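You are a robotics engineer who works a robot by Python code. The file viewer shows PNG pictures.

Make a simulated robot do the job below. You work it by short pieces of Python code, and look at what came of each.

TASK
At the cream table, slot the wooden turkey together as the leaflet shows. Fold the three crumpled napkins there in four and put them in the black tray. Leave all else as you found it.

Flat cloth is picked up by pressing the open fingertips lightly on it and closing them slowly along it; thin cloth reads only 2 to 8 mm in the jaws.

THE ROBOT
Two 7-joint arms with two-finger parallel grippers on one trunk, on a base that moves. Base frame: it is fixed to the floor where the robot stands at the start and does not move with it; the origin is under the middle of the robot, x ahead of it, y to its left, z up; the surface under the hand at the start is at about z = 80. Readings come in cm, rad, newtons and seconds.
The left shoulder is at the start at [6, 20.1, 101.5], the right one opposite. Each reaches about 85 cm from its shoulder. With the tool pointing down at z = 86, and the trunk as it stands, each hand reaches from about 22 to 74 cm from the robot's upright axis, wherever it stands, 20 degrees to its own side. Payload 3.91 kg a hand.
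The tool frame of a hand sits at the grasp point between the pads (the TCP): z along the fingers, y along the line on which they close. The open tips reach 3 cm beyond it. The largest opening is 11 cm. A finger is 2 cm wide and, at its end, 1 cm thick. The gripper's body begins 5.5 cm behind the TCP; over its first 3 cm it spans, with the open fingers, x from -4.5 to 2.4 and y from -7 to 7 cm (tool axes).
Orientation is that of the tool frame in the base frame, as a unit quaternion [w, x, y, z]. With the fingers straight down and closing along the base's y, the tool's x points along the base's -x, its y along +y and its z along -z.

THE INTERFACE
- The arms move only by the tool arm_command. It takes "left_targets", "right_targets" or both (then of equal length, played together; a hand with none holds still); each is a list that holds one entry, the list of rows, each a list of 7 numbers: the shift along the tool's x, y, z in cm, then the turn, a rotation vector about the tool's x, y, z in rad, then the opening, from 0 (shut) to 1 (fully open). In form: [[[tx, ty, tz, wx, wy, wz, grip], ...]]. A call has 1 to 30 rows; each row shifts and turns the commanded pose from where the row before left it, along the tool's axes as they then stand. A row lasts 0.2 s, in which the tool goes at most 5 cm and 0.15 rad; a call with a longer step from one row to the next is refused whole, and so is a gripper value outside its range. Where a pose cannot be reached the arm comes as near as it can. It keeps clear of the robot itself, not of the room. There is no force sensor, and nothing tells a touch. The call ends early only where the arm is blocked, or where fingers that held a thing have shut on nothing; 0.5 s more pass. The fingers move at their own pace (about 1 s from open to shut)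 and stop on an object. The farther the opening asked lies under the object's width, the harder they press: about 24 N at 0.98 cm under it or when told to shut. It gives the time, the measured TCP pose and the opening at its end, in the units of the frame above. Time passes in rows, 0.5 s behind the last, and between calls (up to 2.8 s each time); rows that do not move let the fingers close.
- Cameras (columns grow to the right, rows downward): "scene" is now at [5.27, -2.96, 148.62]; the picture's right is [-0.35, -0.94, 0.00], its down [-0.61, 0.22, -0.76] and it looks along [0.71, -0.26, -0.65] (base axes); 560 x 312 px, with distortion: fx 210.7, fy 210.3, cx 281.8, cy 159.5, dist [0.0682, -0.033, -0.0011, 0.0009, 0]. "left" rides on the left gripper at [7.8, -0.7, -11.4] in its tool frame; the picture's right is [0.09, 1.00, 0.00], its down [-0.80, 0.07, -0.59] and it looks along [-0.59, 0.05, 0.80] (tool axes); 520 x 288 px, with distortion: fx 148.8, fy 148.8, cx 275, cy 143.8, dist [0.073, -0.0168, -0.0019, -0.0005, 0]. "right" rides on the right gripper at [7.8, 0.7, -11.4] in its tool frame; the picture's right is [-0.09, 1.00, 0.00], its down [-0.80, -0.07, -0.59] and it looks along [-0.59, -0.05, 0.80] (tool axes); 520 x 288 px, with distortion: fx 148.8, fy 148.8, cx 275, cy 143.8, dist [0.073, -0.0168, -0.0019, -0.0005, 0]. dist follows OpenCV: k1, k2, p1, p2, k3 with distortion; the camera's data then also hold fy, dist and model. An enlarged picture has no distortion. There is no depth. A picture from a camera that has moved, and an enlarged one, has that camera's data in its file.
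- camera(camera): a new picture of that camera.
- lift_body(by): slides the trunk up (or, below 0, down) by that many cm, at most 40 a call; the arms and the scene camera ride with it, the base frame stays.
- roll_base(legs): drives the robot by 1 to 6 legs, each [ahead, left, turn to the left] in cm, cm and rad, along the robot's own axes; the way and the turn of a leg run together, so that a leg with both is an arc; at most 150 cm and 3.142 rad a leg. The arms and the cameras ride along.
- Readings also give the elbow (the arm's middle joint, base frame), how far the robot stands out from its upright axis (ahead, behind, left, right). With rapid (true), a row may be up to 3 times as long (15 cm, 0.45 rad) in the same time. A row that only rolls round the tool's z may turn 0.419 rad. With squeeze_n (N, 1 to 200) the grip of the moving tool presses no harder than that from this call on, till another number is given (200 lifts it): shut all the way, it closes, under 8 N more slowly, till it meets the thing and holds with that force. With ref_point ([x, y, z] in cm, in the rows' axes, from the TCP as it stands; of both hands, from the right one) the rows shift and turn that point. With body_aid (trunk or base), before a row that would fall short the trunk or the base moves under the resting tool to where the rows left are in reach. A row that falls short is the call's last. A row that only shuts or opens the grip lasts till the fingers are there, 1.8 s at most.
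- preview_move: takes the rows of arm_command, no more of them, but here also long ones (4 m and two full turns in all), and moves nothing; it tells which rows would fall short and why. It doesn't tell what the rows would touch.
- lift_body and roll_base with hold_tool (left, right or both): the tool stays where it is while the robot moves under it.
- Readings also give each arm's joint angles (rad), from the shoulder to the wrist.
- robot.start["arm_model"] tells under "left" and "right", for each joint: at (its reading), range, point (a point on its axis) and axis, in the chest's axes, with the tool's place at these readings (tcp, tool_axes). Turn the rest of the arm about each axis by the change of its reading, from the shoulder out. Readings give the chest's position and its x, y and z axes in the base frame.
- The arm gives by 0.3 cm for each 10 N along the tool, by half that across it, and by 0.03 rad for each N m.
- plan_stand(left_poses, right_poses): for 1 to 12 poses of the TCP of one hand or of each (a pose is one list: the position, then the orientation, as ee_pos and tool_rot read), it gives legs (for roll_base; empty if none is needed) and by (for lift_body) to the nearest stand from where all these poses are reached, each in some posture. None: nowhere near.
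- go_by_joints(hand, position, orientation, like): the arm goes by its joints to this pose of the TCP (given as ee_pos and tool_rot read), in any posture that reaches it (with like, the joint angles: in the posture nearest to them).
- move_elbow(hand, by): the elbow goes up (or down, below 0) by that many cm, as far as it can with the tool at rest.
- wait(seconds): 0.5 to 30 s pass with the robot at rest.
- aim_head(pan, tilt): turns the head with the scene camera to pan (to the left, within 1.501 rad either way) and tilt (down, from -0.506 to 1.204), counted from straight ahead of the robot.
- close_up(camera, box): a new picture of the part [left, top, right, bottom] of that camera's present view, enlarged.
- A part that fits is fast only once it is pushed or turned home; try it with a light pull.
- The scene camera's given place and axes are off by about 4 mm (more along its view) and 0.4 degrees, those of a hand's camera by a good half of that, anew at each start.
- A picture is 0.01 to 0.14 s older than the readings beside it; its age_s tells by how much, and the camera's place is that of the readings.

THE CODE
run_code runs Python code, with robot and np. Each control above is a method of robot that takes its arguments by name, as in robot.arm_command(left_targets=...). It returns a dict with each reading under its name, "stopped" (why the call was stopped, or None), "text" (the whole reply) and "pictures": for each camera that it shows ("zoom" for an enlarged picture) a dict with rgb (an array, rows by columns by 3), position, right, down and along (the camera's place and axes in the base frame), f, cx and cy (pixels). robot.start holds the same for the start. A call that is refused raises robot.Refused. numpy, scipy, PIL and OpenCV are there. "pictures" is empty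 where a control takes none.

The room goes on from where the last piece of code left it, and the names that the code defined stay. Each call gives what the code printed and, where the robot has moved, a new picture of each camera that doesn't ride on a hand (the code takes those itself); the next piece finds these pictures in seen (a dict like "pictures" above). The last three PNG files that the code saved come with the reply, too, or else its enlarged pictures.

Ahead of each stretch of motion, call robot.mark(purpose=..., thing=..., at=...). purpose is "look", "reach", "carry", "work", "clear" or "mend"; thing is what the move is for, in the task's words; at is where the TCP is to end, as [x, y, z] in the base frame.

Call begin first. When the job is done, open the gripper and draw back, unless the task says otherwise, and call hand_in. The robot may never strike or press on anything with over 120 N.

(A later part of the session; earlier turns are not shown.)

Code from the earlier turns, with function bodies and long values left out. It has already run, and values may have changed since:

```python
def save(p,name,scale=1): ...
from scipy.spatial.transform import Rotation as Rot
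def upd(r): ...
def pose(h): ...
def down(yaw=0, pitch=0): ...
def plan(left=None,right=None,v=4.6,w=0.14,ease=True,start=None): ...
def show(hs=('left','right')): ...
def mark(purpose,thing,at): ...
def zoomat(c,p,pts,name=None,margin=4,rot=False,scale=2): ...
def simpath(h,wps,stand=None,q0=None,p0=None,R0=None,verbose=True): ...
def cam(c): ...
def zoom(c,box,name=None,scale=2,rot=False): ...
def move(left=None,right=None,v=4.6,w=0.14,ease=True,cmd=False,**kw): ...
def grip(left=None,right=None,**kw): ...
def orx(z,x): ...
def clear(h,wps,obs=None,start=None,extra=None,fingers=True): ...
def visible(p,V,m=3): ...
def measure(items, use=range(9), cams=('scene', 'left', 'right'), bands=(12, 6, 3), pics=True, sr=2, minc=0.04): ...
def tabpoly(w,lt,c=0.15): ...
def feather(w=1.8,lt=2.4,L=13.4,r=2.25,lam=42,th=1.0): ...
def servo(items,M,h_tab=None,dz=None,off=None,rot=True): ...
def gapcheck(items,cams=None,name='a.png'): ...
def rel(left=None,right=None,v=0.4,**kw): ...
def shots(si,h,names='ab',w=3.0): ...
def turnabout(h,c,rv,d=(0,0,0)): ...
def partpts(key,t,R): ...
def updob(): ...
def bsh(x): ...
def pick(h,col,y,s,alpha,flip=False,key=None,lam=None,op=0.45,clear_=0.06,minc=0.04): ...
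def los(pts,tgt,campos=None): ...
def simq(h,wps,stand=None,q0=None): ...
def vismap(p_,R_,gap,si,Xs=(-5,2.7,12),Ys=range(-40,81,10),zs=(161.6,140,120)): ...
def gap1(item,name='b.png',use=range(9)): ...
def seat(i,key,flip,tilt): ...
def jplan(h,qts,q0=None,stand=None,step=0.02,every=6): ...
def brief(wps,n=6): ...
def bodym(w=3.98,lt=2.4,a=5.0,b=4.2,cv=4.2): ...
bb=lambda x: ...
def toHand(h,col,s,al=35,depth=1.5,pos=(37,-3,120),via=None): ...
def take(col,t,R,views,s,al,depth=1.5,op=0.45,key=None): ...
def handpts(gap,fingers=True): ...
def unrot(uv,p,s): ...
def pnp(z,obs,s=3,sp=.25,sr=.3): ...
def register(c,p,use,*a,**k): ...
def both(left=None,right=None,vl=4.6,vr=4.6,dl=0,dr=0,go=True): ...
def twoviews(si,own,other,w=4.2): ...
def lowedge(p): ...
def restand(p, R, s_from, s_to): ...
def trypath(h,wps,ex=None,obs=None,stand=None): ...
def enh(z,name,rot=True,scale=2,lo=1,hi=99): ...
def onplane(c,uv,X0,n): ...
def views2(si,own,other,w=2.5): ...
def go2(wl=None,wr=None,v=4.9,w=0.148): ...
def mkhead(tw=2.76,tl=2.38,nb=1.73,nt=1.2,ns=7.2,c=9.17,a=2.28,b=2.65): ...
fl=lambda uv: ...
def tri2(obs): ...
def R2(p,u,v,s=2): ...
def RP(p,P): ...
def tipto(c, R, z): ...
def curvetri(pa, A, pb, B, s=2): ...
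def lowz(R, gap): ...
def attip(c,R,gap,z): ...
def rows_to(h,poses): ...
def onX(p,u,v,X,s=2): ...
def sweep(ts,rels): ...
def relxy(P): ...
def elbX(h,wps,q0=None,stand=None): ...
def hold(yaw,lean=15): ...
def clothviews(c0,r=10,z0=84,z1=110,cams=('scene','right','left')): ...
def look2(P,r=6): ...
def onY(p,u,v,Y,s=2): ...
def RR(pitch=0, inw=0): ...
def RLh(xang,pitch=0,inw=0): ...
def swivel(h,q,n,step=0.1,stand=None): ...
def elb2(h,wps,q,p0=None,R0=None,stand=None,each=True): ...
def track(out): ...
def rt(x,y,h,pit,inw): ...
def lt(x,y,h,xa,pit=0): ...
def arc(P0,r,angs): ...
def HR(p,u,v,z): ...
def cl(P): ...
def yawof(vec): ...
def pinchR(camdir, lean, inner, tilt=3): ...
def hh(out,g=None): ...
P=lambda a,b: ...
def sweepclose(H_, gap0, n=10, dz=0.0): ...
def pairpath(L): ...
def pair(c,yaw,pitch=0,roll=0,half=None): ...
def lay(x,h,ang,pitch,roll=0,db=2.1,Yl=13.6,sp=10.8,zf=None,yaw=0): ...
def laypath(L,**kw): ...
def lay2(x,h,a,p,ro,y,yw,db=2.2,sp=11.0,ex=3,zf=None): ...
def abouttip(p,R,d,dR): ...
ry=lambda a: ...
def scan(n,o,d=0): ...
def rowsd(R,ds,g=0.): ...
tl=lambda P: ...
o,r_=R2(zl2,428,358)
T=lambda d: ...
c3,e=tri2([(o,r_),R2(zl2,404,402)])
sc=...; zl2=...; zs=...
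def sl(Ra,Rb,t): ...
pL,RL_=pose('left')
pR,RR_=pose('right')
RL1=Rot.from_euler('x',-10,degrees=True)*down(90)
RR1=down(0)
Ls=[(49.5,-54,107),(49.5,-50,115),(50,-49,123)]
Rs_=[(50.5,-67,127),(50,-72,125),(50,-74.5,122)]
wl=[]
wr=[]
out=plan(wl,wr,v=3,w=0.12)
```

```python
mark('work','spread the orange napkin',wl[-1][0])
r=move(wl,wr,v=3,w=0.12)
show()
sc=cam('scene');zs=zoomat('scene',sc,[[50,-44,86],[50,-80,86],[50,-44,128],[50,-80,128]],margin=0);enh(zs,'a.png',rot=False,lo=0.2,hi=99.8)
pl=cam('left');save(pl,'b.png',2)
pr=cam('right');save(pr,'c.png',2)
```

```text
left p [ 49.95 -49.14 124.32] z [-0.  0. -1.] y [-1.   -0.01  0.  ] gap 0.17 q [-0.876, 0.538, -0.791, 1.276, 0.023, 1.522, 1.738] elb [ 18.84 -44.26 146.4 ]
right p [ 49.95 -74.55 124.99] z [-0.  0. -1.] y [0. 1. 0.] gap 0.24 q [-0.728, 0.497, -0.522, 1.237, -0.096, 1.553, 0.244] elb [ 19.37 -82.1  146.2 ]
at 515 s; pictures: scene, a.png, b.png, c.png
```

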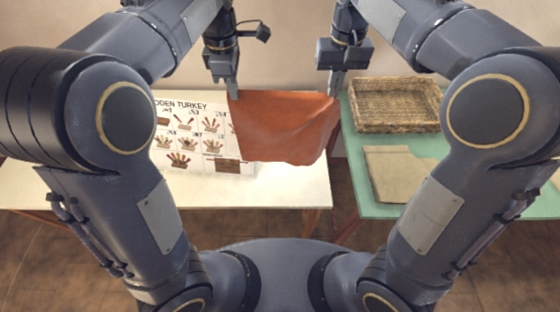

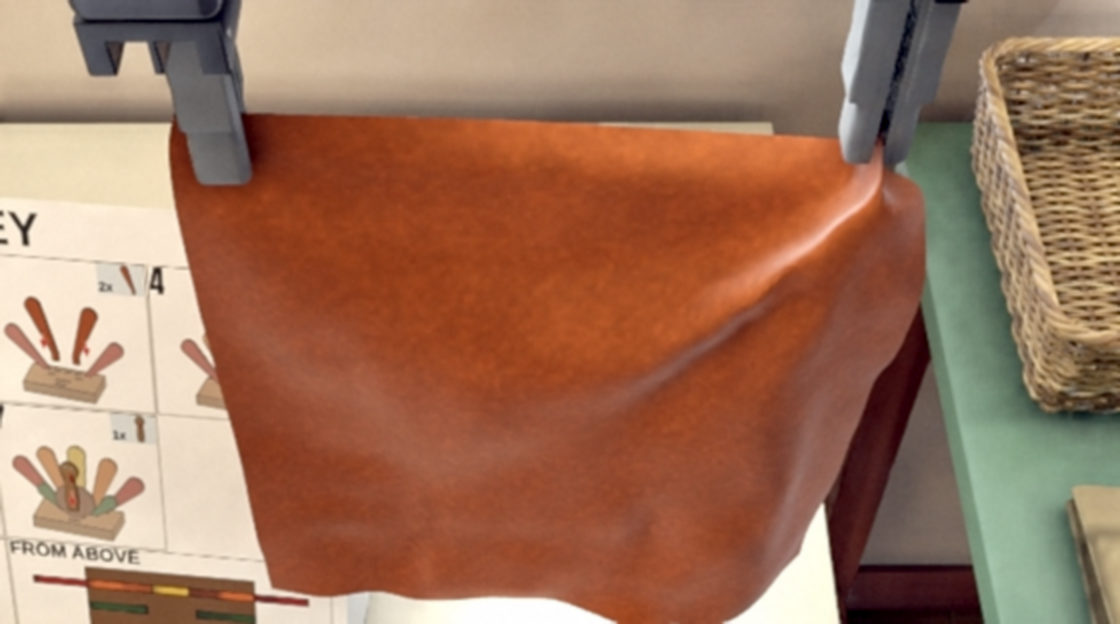

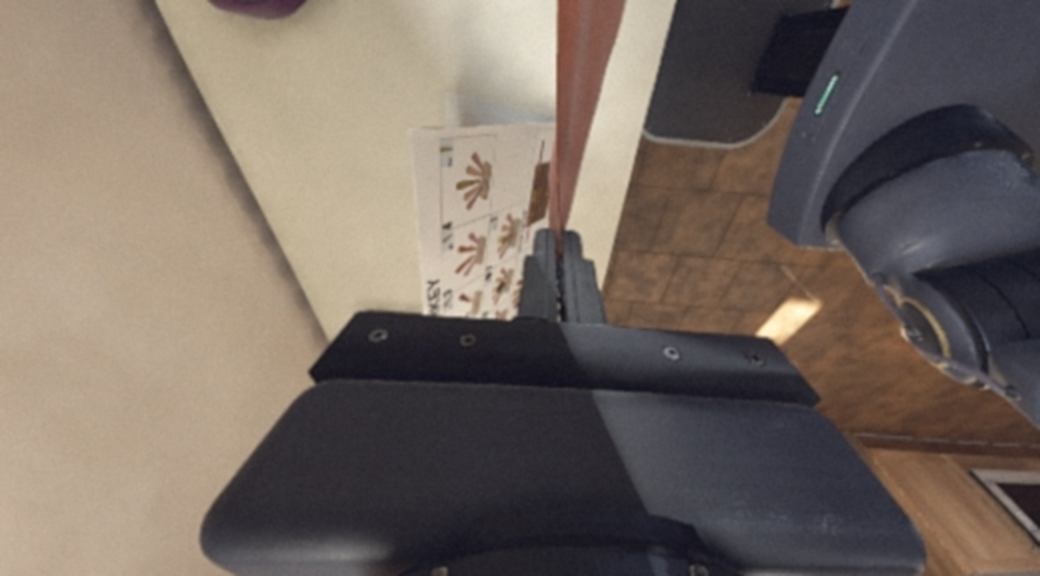

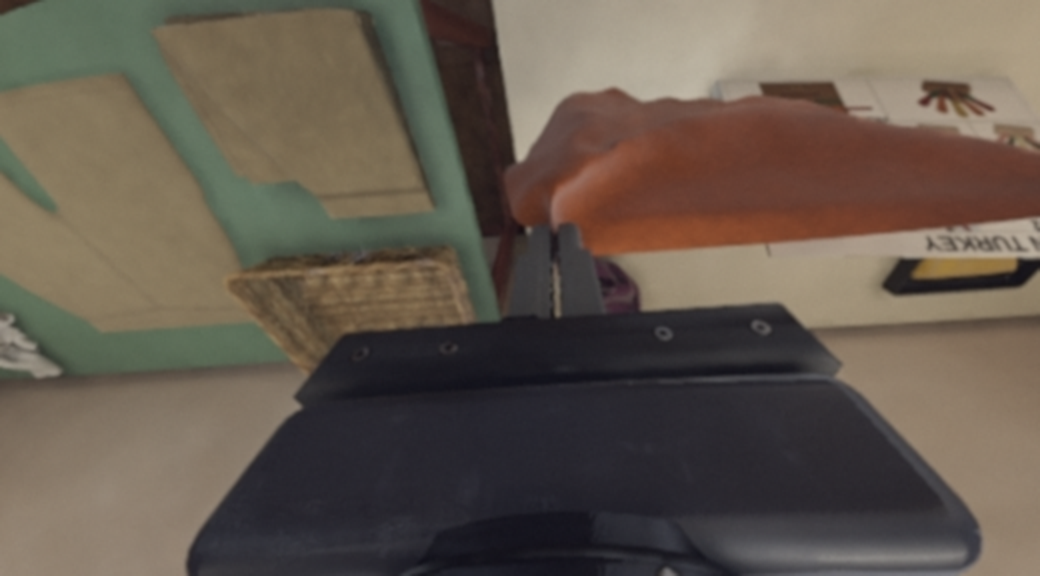

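```python
for uv in[(172,120),(272,588)]: print(onX(zs,*uv,50))
RL2=Rot.from_euler('x',35,degrees=True)*down(90);print(RL2.apply([0,0,1]),RL2.apply([1,0,0]))
dr=np.array([0.35,0.94,0]);RhR=orx(dr,[0,0,1])
pL,RL_=pose('left');pR,RR_=pose('right')
Ls=[(50,-52,126.5),(50,-55,129.5)];Rs_=[(49.5,-74,116),(49,-68.5,110)]
wl=[];wr=[]
for i,t in enumerate((0.45,0.85)):
    Ra=sl(RL_,RL2,(i+1)/2);Rb=sl(RR_,RhR,t)
    wl.append((np.array(Ls[i])-Ra.apply([0,0,1.3]),Ra,0));wr.append((np.array(Rs_[i])-Rb.apply([0,0,3]),Rb,0))
    print(np.linalg.norm(np.array(Ls[i])-Rs_[i]))
wr2=[(np.array([46.5,-70,103.]),RhR,2.8/11)]
simpath('left',wl);simpath('right',wr+wr2);clear('left',wl);out=plan(wl,wr,v=3,w=0.14);hh(out)
print(robot.preview_move(left_targets=[out['left']],right_targets=[out['right']])['text'])
```

```text
[ 50.   -47.18 123.33]
[ 50.   -45.72  89.81]
[ 0.    0.57 -0.82] [-0.   -0.82 -0.57]
24.38237068047322
23.73815494093844
left [ 50.  -52.4 127.7] err 0.00 q [-0.99  0.71 -0.82  1.08 -0.14  1.73  1.83] elb [ 20. -50. 145.] wr [ 50. -59. 147.] leaf 26.0 margin 0.28
left [ 50.  -55.7 130.6] err 0.00 q [-1.03  0.9  -0.85  0.85 -0.29  1.94  1.81] elb [ 22. -55. 142.] wr [ 50. -68. 147.] leaf 28.5 margin 0.07
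right [ 50.  -76.1 118.1] err 0.00 q [-0.29  0.55 -0.51  1.38  0.63  1.57  0.44] elb [ 25. -87. 143.] wr [ 54. -90. 133.] leaf 29.7 margin 0.42
right [ 48.5 -71.4 110.5] err 0.00 q [-0.06  0.66 -0.39  1.86  1.33  1.4   0.39] elb [ 28. -90. 140.] wr [ 45. -91. 114.] leaf 24.5 margin 0.46
right [ 46.5 -70.  103. ] err 0.00 q [ 0.09  0.9  -0.29  2.02  1.63  1.45  0.14] elb [ 34. -91. 134.] wr [ 39. -89. 103.] leaf 24.1 margin 0.56
{'leaflet': (np.float64(21.4), array([ 50. , -49.6, 124.8]), array([ 1., -2.,  3.])), 'turkey': (np.float64(58.1), array([ 50. , -49.6, 124.8]), array([-1., -2.,  3.])), 'block': (np.float64(69.3), array([ 50. , -49.6, 124.8]), array([-1., -2.,  3.])), 'tray': (np.float64(59.7), array([ 50. , -49.6, 124.8]), array([-1., -2.,  3.])), 'wall': (np.float64(49.4), array([ 50. , -49.6, 124.8]), array([ 2.4, -5.8, -5.5]))}
hand to hand (np.float64(9.7), 0)
every row is in reach
at 515 s; pictures: scene
```

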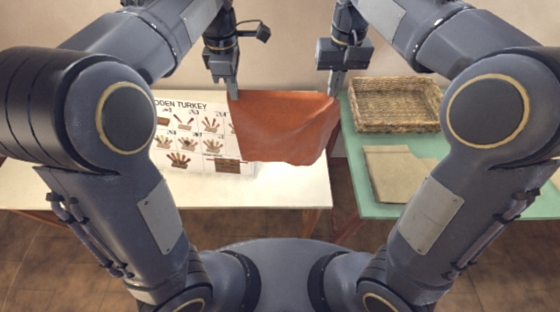

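```python
RL2=Rot.from_euler('x',28,degrees=True)*down(90)
Ls=[(49.5,-52,126),(49,-55,128.5)];Rs_=[(49.5,-74,116),(48.5,-68,109)]
wl=[];wr=[]
for i,t in enumerate((0.45,0.85)):
    Ra=sl(RL_,RL2,(i+1)/2);Rb=sl(RR_,RhR,t)
    wl.append((np.array(Ls[i])-Ra.apply([0,0,1.3]),Ra,0));wr.append((np.array(Rs_[i])-Rb.apply([0,0,3]),Rb,0))
mark('work','hang the orange napkin from the left hand',wr[-1][0])
r=move(wl,wr,v=3,w=0.14)
mark('reach','corner of the orange napkin, flat this time',[46,-71,103])
r=grip(None,2.8/11)
wr2=[(np.array([46.0,-71,103.]),RhR,2.8/11)]
r=move(None,wr2,v=2.5)
upd(robot.wait(seconds=1.0))
show()
sc=cam('scene');zs=zoomat('scene',sc,[[48,-46,84],[50,-70,84],[50,-50,130]],margin=0);enh(zs,'a.png',rot=False,lo=0.2,hi=99.8)
pr=cam('right');save(pr,'b.png',2)
```

```text
gaps 0.17 2.83
left p [ 49.02 -55.49 129.64] z [ 0.    0.47 -0.89] y [-1.  0. -0.] gap 0.17 q [-1.045, 0.805, -0.84, 0.962, -0.229, 1.855, 1.848] elb [ 19.91 -53.44 143.8 ]
right p [ 46.01 -70.96 103.06] z [0.35 0.94 0.  ] y [ 0.94 -0.35  0.  ] gap 2.83 q [0.089, 0.883, -0.307, 2.033, 1.62, 1.459, 0.143] elb [ 33.28 -91.74 133.9 ]
at 525 s; pictures: scene, a.png, b.png
```

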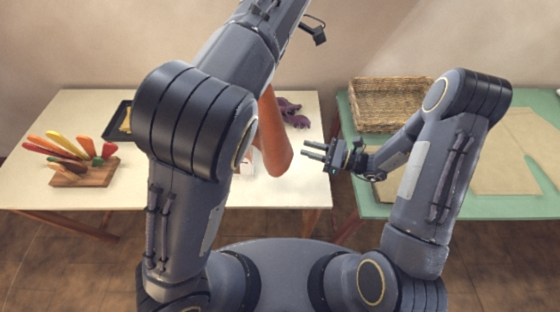

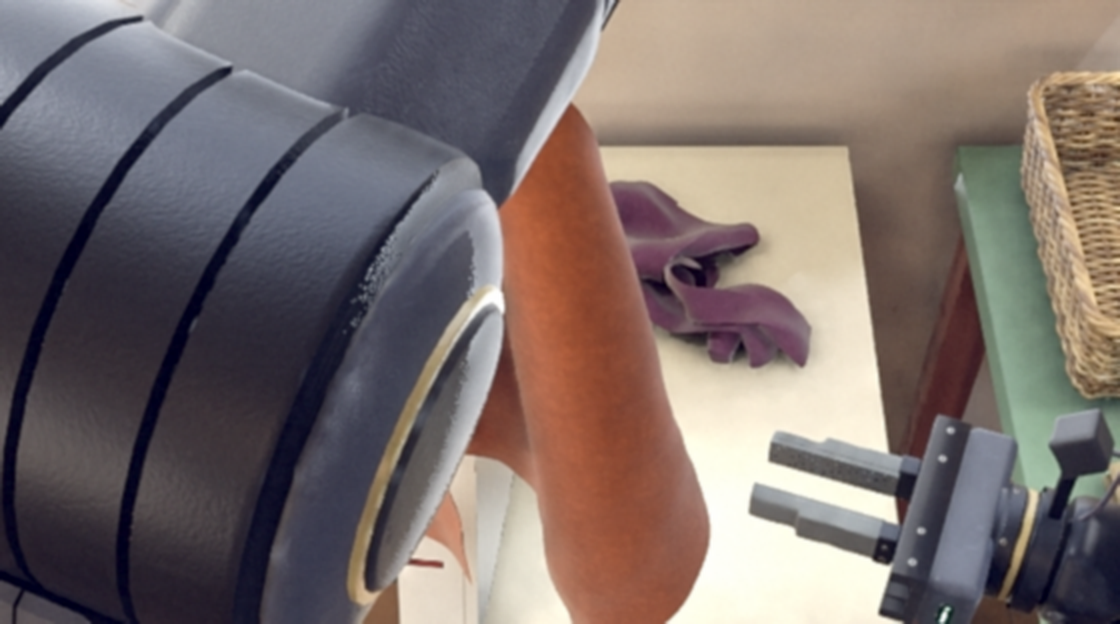

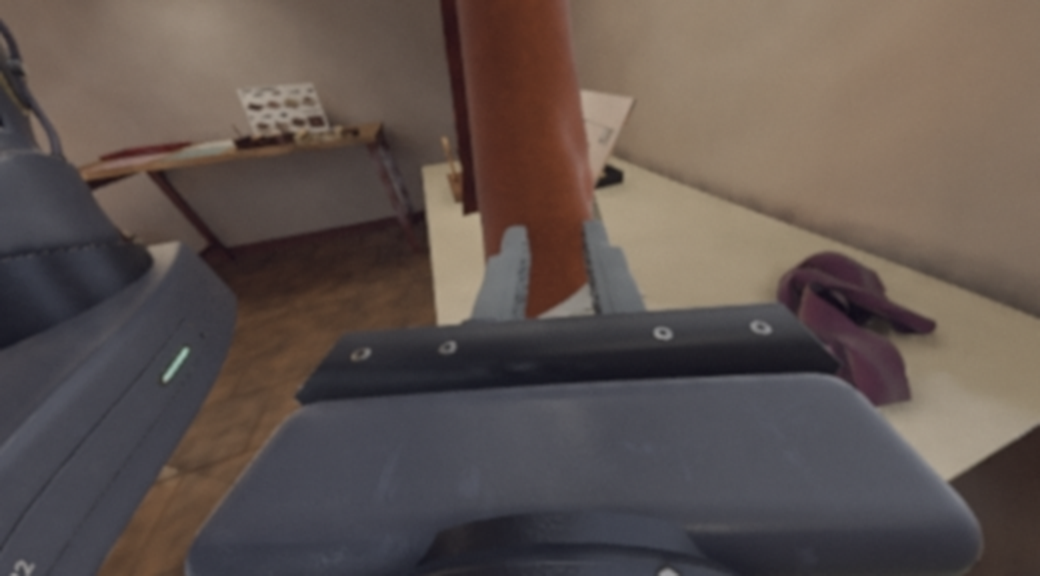

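```python
pl=cam('left');save(pl,'a.png',2)
zr=zoom('right',[190,40,370,160]);enh(zr,'b.png',rot=False)
print(tri2([R2(zs,470,582),R2(pr,463,213)]))
```

```text
(array([ 42.82, -51.11,  99.01]), [0.62, 0.62])
at 527 s; pictures: a.png, b.png
```

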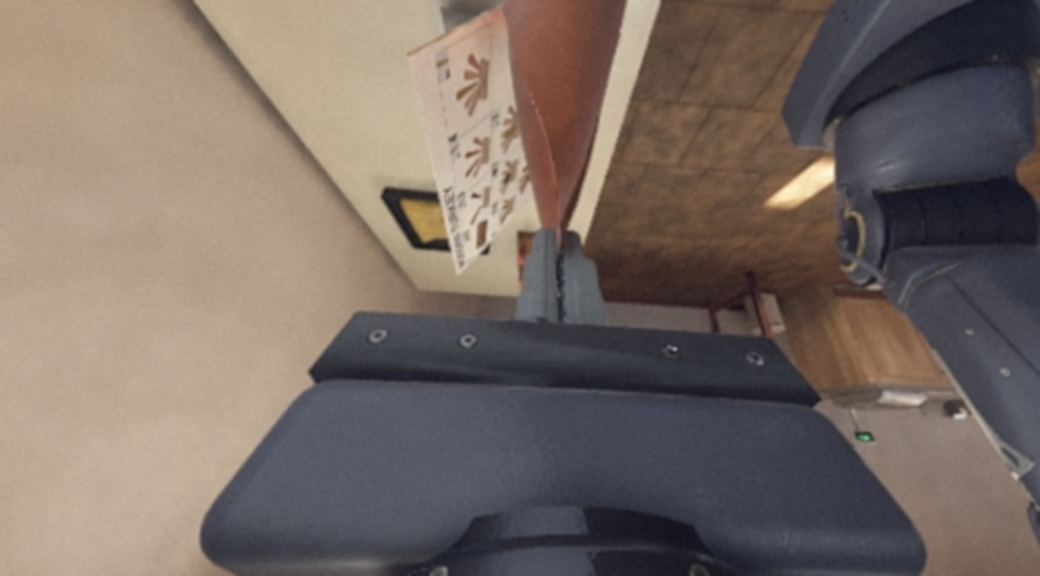

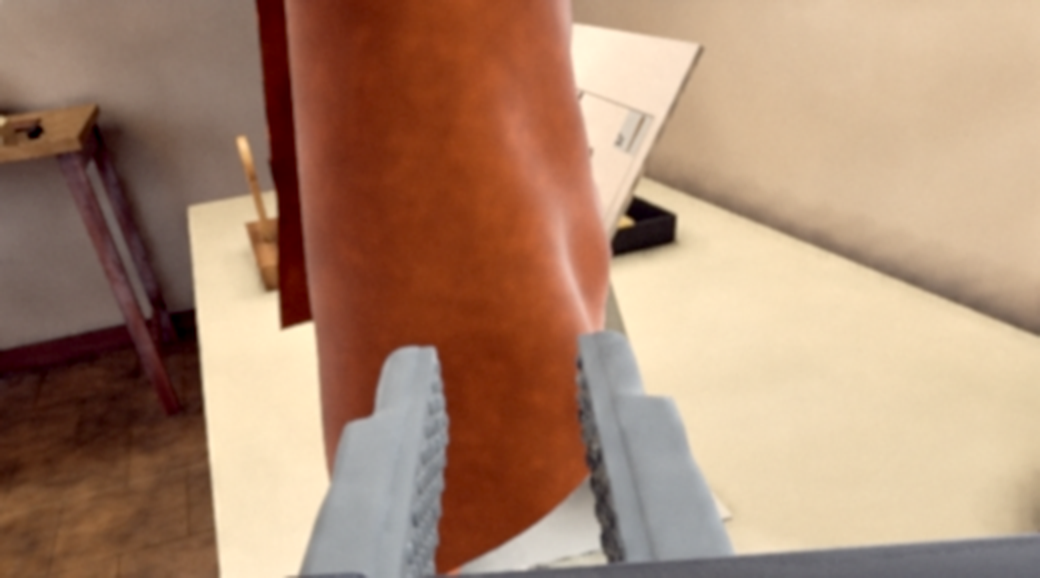

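```python
pL,RL_=pose('left')
wl=[(np.array([49,-54.5,130]),Rot.from_euler('x',12,degrees=True)*down(35),0),(np.array([49,-54,130.3]),down(-20),0),(np.array([49,-54,130.3]),down(-80),0)]
simpath('left',wl)
mark('work','turn the hem of the orange napkin to the right hand',wl[-1][0])
r=move(wl,None,w=0.148)
upd(robot.wait(seconds=0.7))
show(['left'])
sc=cam('scene');zs=zoomat('scene',sc,[[48,-46,84],[50,-70,84],[50,-50,130]],margin=0);enh(zs,'a.png',rot=False,lo=0.2,hi=99.8)
pr=cam('right');save(pr,'b.png',2)
```

```text
left [ 49.  -54.5 130. ] err 0.00 q [-0.9   0.63 -0.58  1.02 -0.19  1.79  0.98] elb [ 21. -47. 146.] wr [ 49. -59. 150.] leaf 29.9 margin 0.18
left [ 49.  -54.  130.3] err 0.00 q [-0.73  0.52 -0.35  1.07 -0.15  1.72  0.06] elb [ 21. -42. 146.] wr [ 49. -54. 151.] leaf 30.2 margin 0.24
left [ 49.  -54.  130.3] err 0.00 q [-0.62  0.51 -0.15  1.07 -0.24  1.74 -0.93] elb [ 22. -40. 146.] wr [ 49. -54. 151.] leaf 30.4 margin 0.27
left p [ 48.97 -53.96 130.24] z [-0.  0. -1.] y [ 0.99  0.17 -0.  ] gap 0.17 q [-0.616, 0.503, -0.162, 1.063, -0.239, 1.74, -0.942] elb [ 21.05 -40.43 145.6 ]
at 534 s; pictures: scene, a.png, b.png
```

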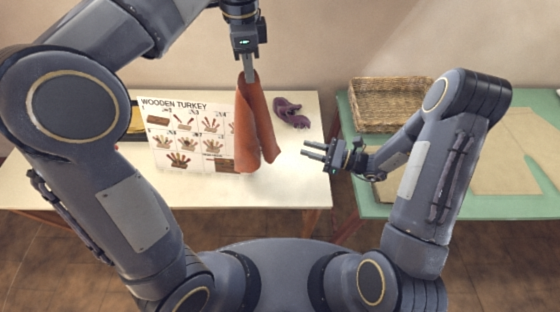

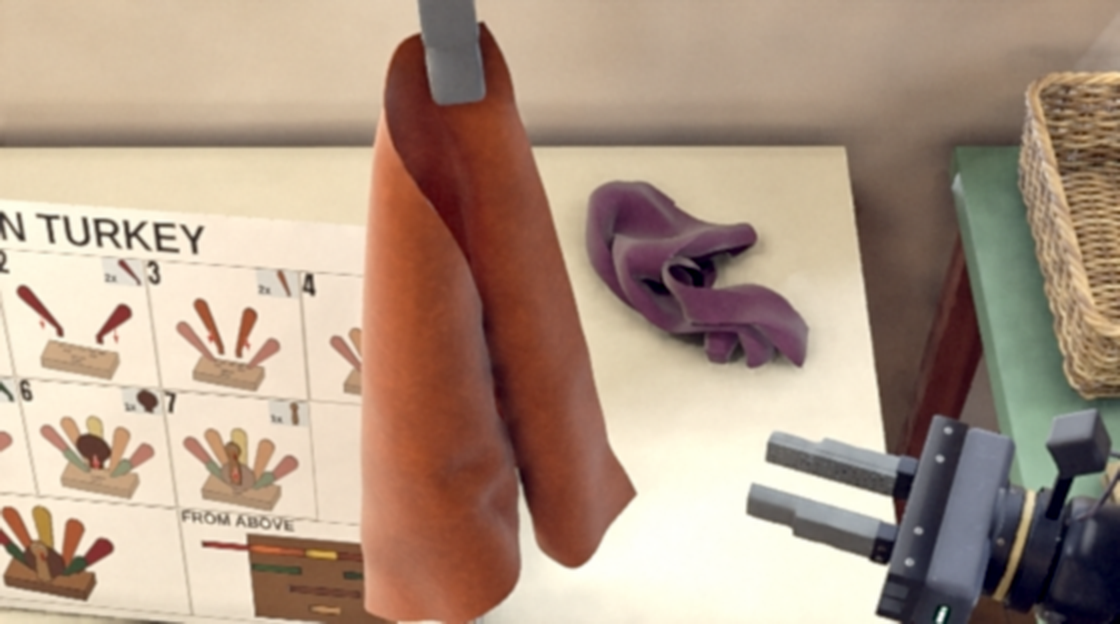

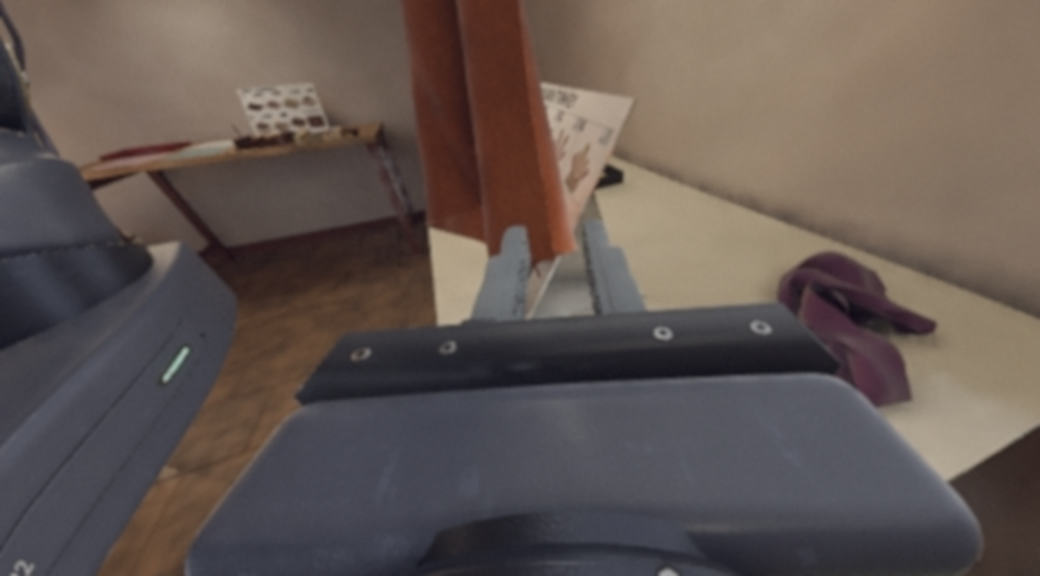

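```python
dr=np.array([0.1,0.995,0]);RhR=orx(dr,[0,0,1])
wr=[(np.array([45.5,-63,118.5]),RhR,2.6/11)]
simpath('right',wr);out=plan(None,wr);out['left']=[[0.]*6+[0.]]*len(out['right']);hh(out)
mark('reach','hem of the orange napkin',wr[-1][0])
r=go2(None,wr,v=3.5)
show(['right'])
sc=cam('scene');zs=zoomat('scene',sc,[[47,-50,100],[47,-60,100],[48,-54,129]],margin=0);enh(zs,'a.png',rot=False,lo=0.2,hi=99.8)
pr=cam('right');zr=zoom('right',[150,10,420,160]);enh(zr,'b.png',rot=False)
```

```text
right [ 45.5 -63.  118.5] err 0.00 q [-0.19  0.54 -0.25  1.97  1.49  1.35  0.64] elb [ 25. -88. 143.] wr [ 43. -83. 118.] leaf 23.7 margin 0.58
hand to hand (np.float64(9.2), 5)
7 every row is in reach
right p [ 45.41 -63.15 118.38] z [0.1 1.  0. ] y [ 1.  -0.1  0. ] gap 2.55 q [-0.192, 0.546, -0.236, 1.97, 1.499, 1.342, 0.628] elb [ 24.52 -88.85 142.9 ]
at 536 s; pictures: scene, a.png, b.png
```

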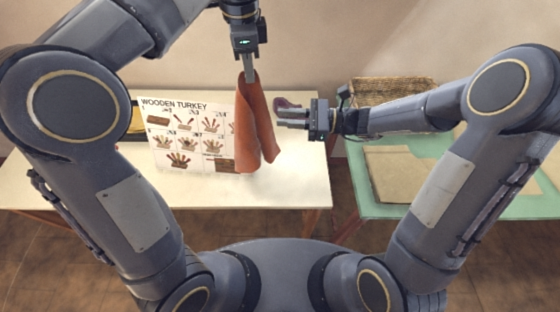

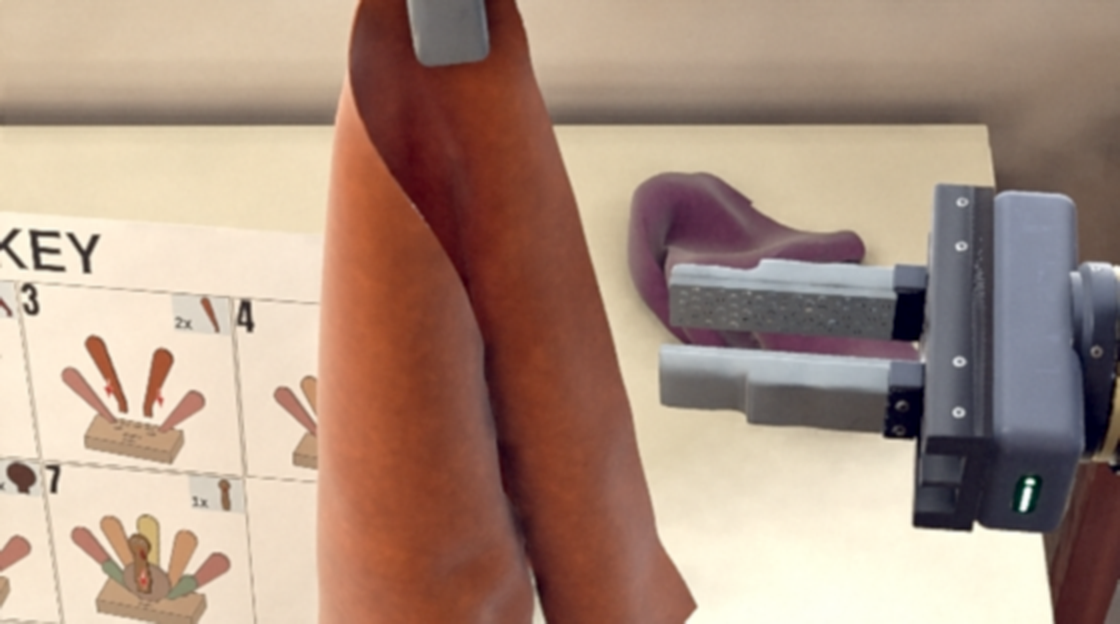

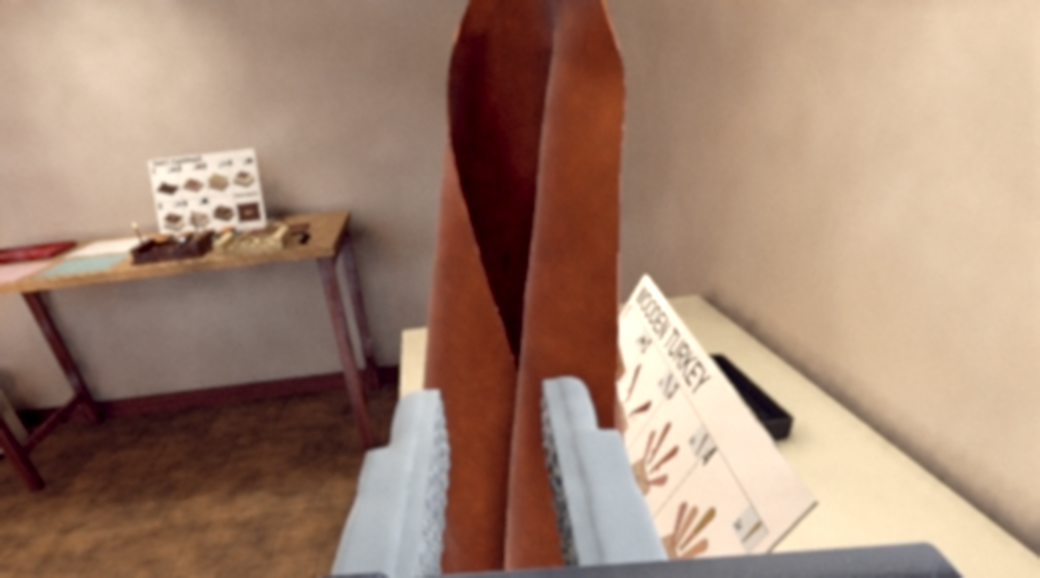

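```python
hT=curvetri(zr,[(449,70),(450,130),(462,195),(480,255),(500,315),(516,365)],zs,[(360,0),(350,60),(360,120),(395,180),(440,240),(470,300),(485,370),(500,470)])
print('S hem');hS=curvetri(zr,[(622,70),(620,200),(617,350)],zs,[(520,0),(545,100),(580,230),(615,370),(650,510)])
for Y in(-53.5,-54.5,-55.5): print(Y,[onY(zr,*uv,Y) for uv in[(548,80),(535,220),(518,365),(507,540)]])
for Y in(-51,-52): print(Y,[onY(zr,*uv,Y) for uv in[(440,220),(426,380)]])
```

```text
(449, 70) [ 45.87 -51.54 125.96] [0.01, 0.01] [374. 144.]
(450, 130) [ 45.68 -52.12 124.46] [0.01, 0.01] [401. 188.]
(462, 195) [ 45.83 -52.77 122.73] [0.0, 0.0] [431. 228.]
(480, 255) [ 46.22 -53.14 120.95] [0.01, 0.01] [451. 262.]
(500, 315) [ 46.73 -53.41 118.96] [0.02, 0.02] [468. 295.]
(516, 365) [ 47.18 -53.42 117.06] [0.01, 0.01] [476. 327.]
S hem
(622, 70) [ 49.96 -56.03 125.58] [0.01, 0.01] [536.  62.]
(620, 200) [ 49.92 -56.44 122.69] [0.01, 0.01] [556. 140.]
(617, 350) [ 49.85 -57.03 118.64] [0.02, 0.02] [582. 237.]
-53.5 [array([ 48.56, -53.5 , 125.49]), array([ 48.05, -53.5 , 121.88]), array([ 47.24, -53.5 , 117.07]), array([ 46.3, -53.5, 108.9])]
-54.5 [array([ 48.37, -54.5 , 125.51]), array([ 47.88, -54.5 , 122.07]), array([ 47.11, -54.5 , 117.49]), array([ 46.22, -54.5 , 109.72])]
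-55.5 [array([ 48.18, -55.5 , 125.53]), array([ 47.72, -55.5 , 122.26]), array([ 46.99, -55.5 , 117.92]), array([ 46.14, -55.5 , 110.53])]
-51 [array([ 45.07, -51.  , 121.76]), array([ 43.71, -51.  , 115.85])]
-52 [array([ 45.05, -52.  , 121.93]), array([ 43.75, -52.  , 116.28])]
at 536 s; pictures: none, as the robot has not moved
```

```python
dr=np.array([0.05,0.999,0]);RhR=orx(dr,[0,0,1]);g=2.0/11
wr=[(np.array([45.3,-58.5,122.6]),RhR,g),(np.array([45.45,-56,123.0]),RhR,g),(np.array([45.5,-53.0,123.0]),RhR,g)]
out=plan(None,wr,v=1.6);out['left']=[[0.]*6+[0.]]*len(out['right']);hh(out)
mark('reach','hem of the orange napkin',wr[-1][0])
r=go2(None,wr,v=1.6)
show(['right'])
sc=cam('scene');zs=zoomat('scene',sc,[[47,-50,100],[47,-60,100],[48,-54,129]],margin=0);enh(zs,'a.png',rot=False,lo=0.2,hi=99.8)
pr=cam('right');zr=zoom('right',[150,10,420,160]);enh(zr,'b.png',rot=False)
```

```text
hand to hand (np.float64(3.3), 8)
9 every row is in reach
right p [ 45.57 -52.89 123.07] z [ 0.05  1.   -0.  ] y [ 1.   -0.05  0.  ] gap 2.06 q [-0.382, 0.569, -0.11, 1.861, 1.614, 1.143, 0.759] elb [ 24.19 -85.42 143.7 ]
at 541 s; pictures: scene, a.png, b.png
```

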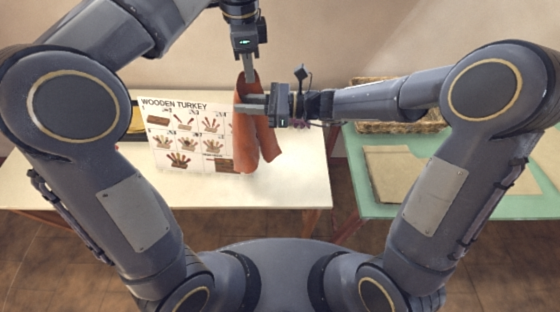

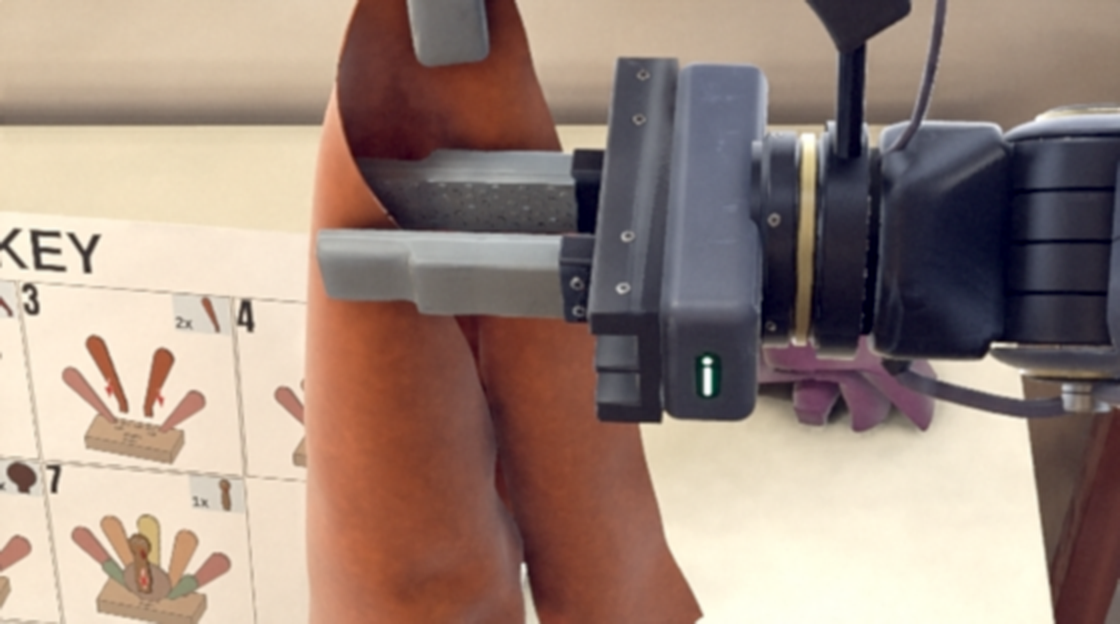

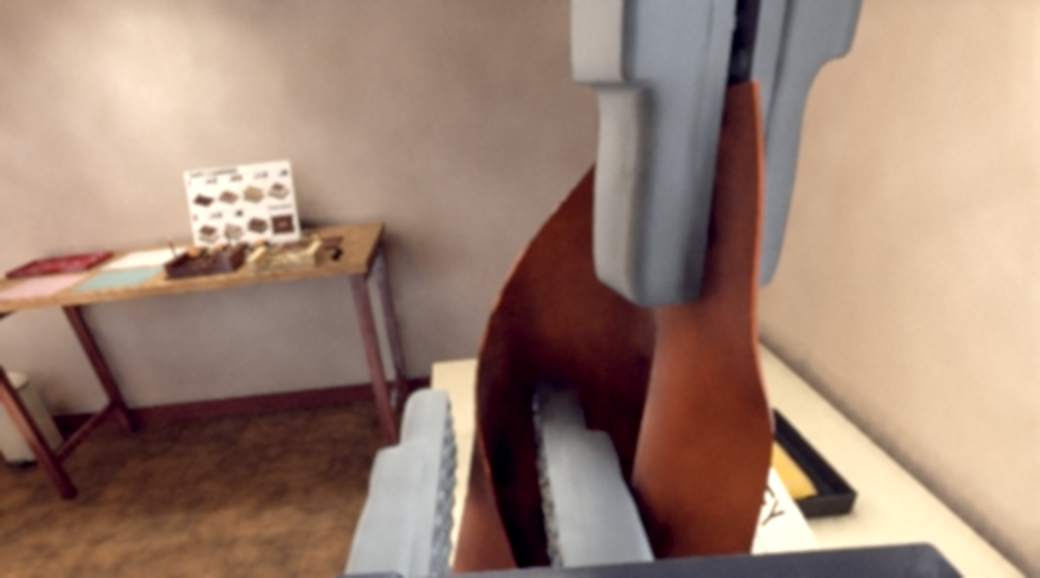

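```python
g=1.4/11
wr=[(np.array([45.0,-53.1,119.5]),RhR,g),(np.array([44.2,-53.4,115]),RhR,g),(np.array([43.3,-53.8,109.5]),RhR,g)]
mark('reach','corner of the orange napkin along its hem',wr[-1][0])
r=go2(None,wr,v=1.3)
show(['right'])
sc=cam('scene');zs=zoomat('scene',sc,[[44,-48,96],[44,-60,96],[48,-54,124]],margin=0);enh(zs,'a.png',rot=False,lo=0.2,hi=99.8)
pr=cam('right');zr=zoom('right',[150,10,420,160]);enh(zr,'b.png',rot=False)
```

```text
12 every row is in reach
right p [ 43.27 -53.81 109.42] z [ 0.05  1.   -0.  ] y [ 1.   -0.05  0.  ] gap 1.47 q [-0.264, 0.86, -0.122, 1.974, 1.698, 1.262, 0.319] elb [ 32.14 -83.45 137.6 ]
at 545 s; pictures: scene, a.png, b.png
```

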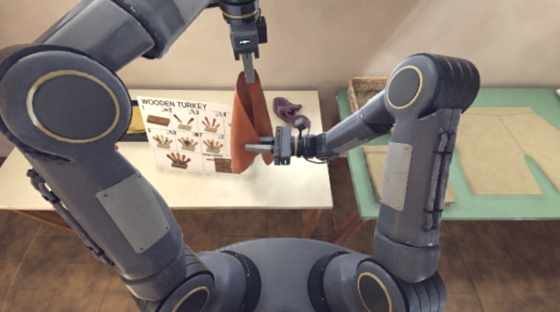

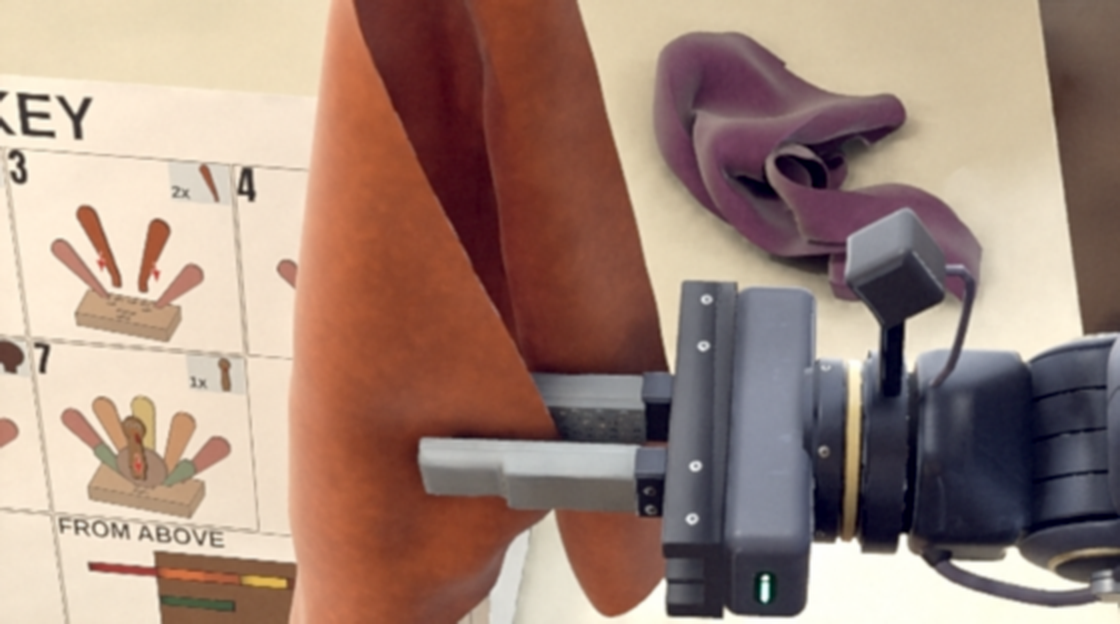

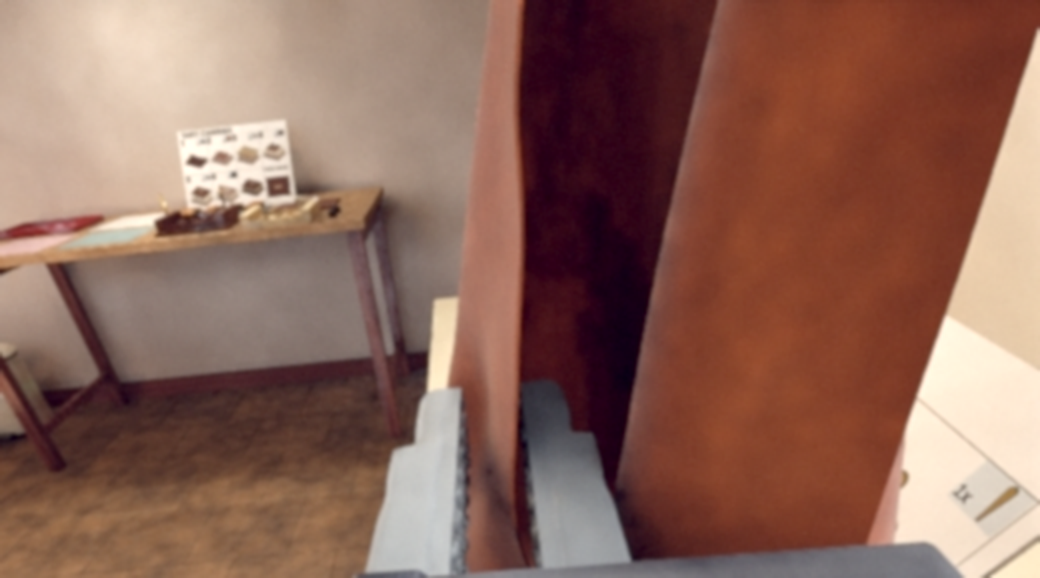

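```python
wr=[(np.array([42.7,-55.3,105.0]),RhR,g)]
r=go2(None,wr,v=1.3)
show(['right'])
sc=cam('scene');zs=zoomat('scene',sc,[[43,-50,98],[43,-60,98],[46,-54,112]],margin=0);enh(zs,'a.png',rot=False,lo=0.2,hi=99.8)
pr=cam('right');zr=zoom('right',[200,70,360,165]);enh(zr,'b.png',rot=False)
```

```text
5 every row is in reach
right p [ 42.72 -55.32 105.02] z [ 0.05  1.   -0.  ] y [ 1.   -0.05  0.  ] gap 1.36 q [-0.215, 0.969, -0.157, 1.972, 1.681, 1.325, 0.213] elb [ 34.62 -83.18 134.6 ]
at 548 s; pictures: scene, a.png, b.png
```

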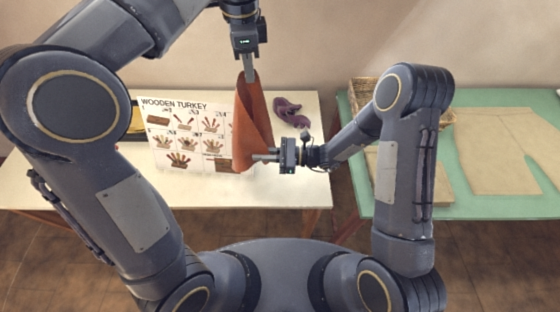

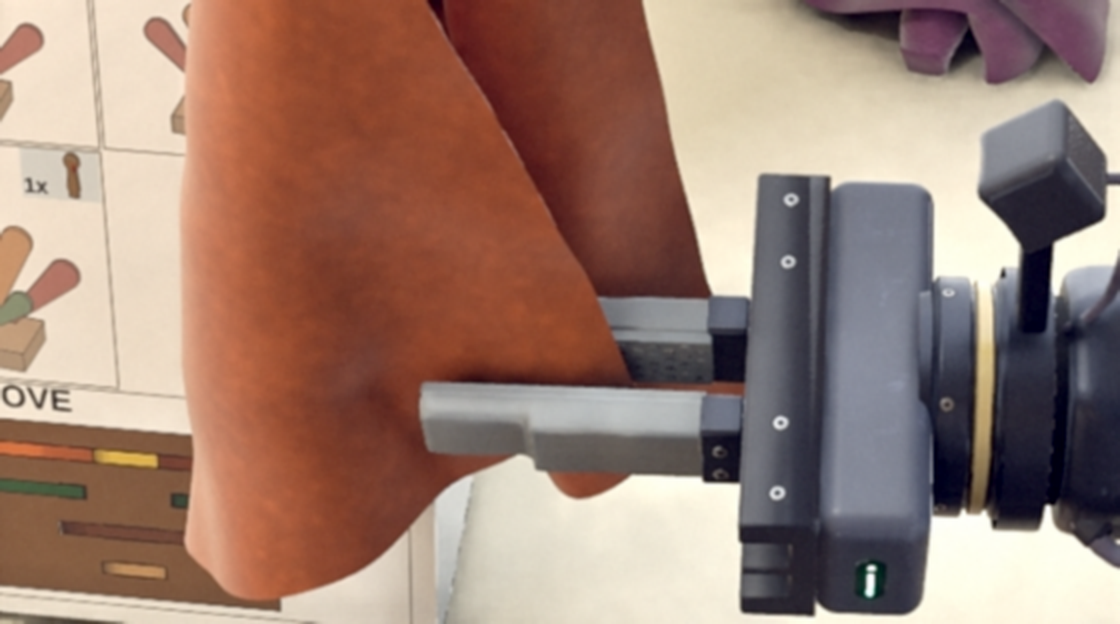

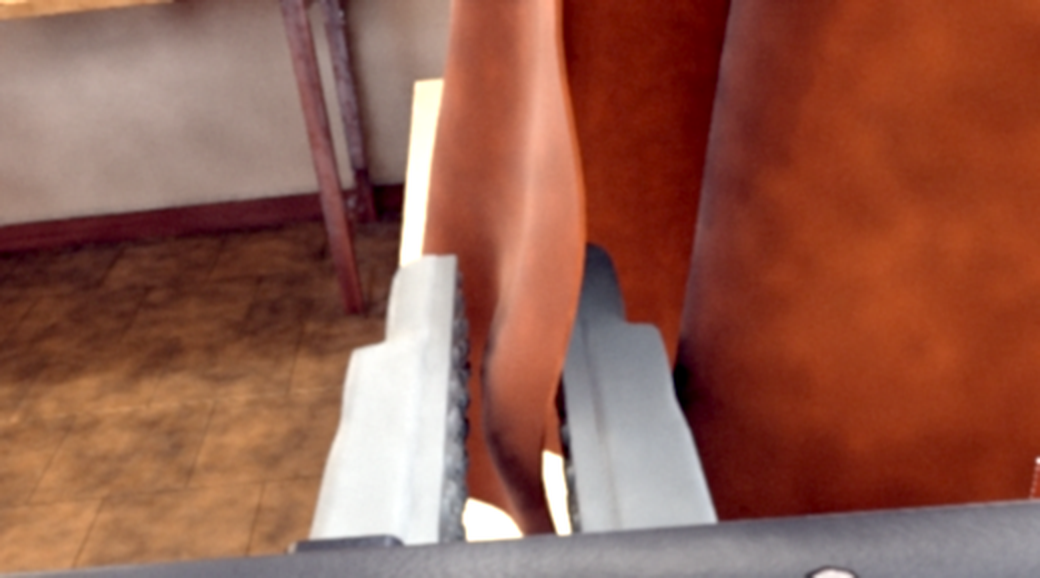

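```python
pR,RR_=pose('right')
for X in(43.0,43.8):
    print(X,'bottom',[onX(zs,*uv,X)[1:].round(1) for uv in[(400,545),(440,497),(470,472),(510,457)]])
    print(X,'hem',[onX(zs,*uv,X)[1:].round(1) for uv in[(470,75),(520,165),(570,245),(600,300),(630,380)]])
h_=curvetri(zr,[(562,20),(578,150),(584,240),(570,340),(548,420),(542,480)],zs,[(430,0),(470,75),(520,165),(570,245),(600,300),(630,380),(650,430)])
b_=curvetri(zr,[(468,498),(500,505),(520,533)],zs,[(360,575),(400,545),(440,497),(470,472),(510,457),(560,440)])
```

```text
43.0 bottom [array([-50.2,  95.8]), array([-51.7,  98.5]), array([-52.7,  99.9]), array([-53.9, 100.7])]
43.0 hem [array([-54.4, 116.8]), array([-55.2, 113.6]), array([-56.2, 110.4]), array([-56.8, 108.1]), array([-57.4, 104.5])]
43.8 bottom [array([-50. ,  94.4]), array([-51.5,  97.2]), array([-52.5,  98.6]), array([-53.7,  99.4])]
43.8 hem [array([-54.2, 115.9]), array([-55.1, 112.6]), array([-56.1, 109.4]), array([-56.7, 107. ]), array([-57.3, 103.3])]
(562, 20) [ 43.58 -55.94 110.32] [0.0, 0.0] [560. 229.]
(578, 150) [ 43.68 -56.26 109.03] [0.0, 0.0] [577. 257.]
(584, 240) [ 43.68 -56.52 108.05] [0.01, 0.01] [589. 281.]
(570, 340) [ 43.44 -56.86 106.94] [0.0, 0.0] [605. 313.]
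(548, 420) [ 43.1  -57.13 106.  ] [0.01, 0.01] [617. 344.]
(542, 480) [ 42.96 -57.31 105.2 ] [0.01, 0.01] [625. 366.]
(468, 498) [ 41.7  -52.01 100.68] [0.0, 0.0] [440. 497.]
(500, 505) [ 42.31 -52.81 101.04] [0.04, 0.04] [470. 472.]
(520, 533) [ 42.68 -52.44  99.98] [0.0, 0.0] [461. 480.]
at 548 s; pictures: none, as the robot has not moved
```

```python
Rh2=orx([0.05,0.97,-0.24],[0,0.24,0.97])
wr=[(np.array([42.9,-57.7,103.9]),Rh2,g)]
r=go2(None,wr,v=0.9,w=0.08)
show(['right'])
sc=cam('scene');zs=zoomat('scene',sc,[[43,-50,98],[43,-60,98],[46,-54,112]],margin=0);enh(zs,'a.png',rot=False,lo=0.2,hi=99.8)
pr=cam('right');zr=zoom('right',[200,70,360,165]);enh(zr,'b.png',rot=False)
```

```text
5 every row is in reach
right p [ 42.9  -57.73 103.91] z [ 0.05  0.97 -0.24] y [ 1.   -0.05  0.01] gap 1.36 q [-0.283, 0.85, -0.258, 2.005, 1.58, 1.152, 0.33] elb [ 31.8  -83.15 137.9 ]
at 549 s; pictures: scene, a.png, b.png
```

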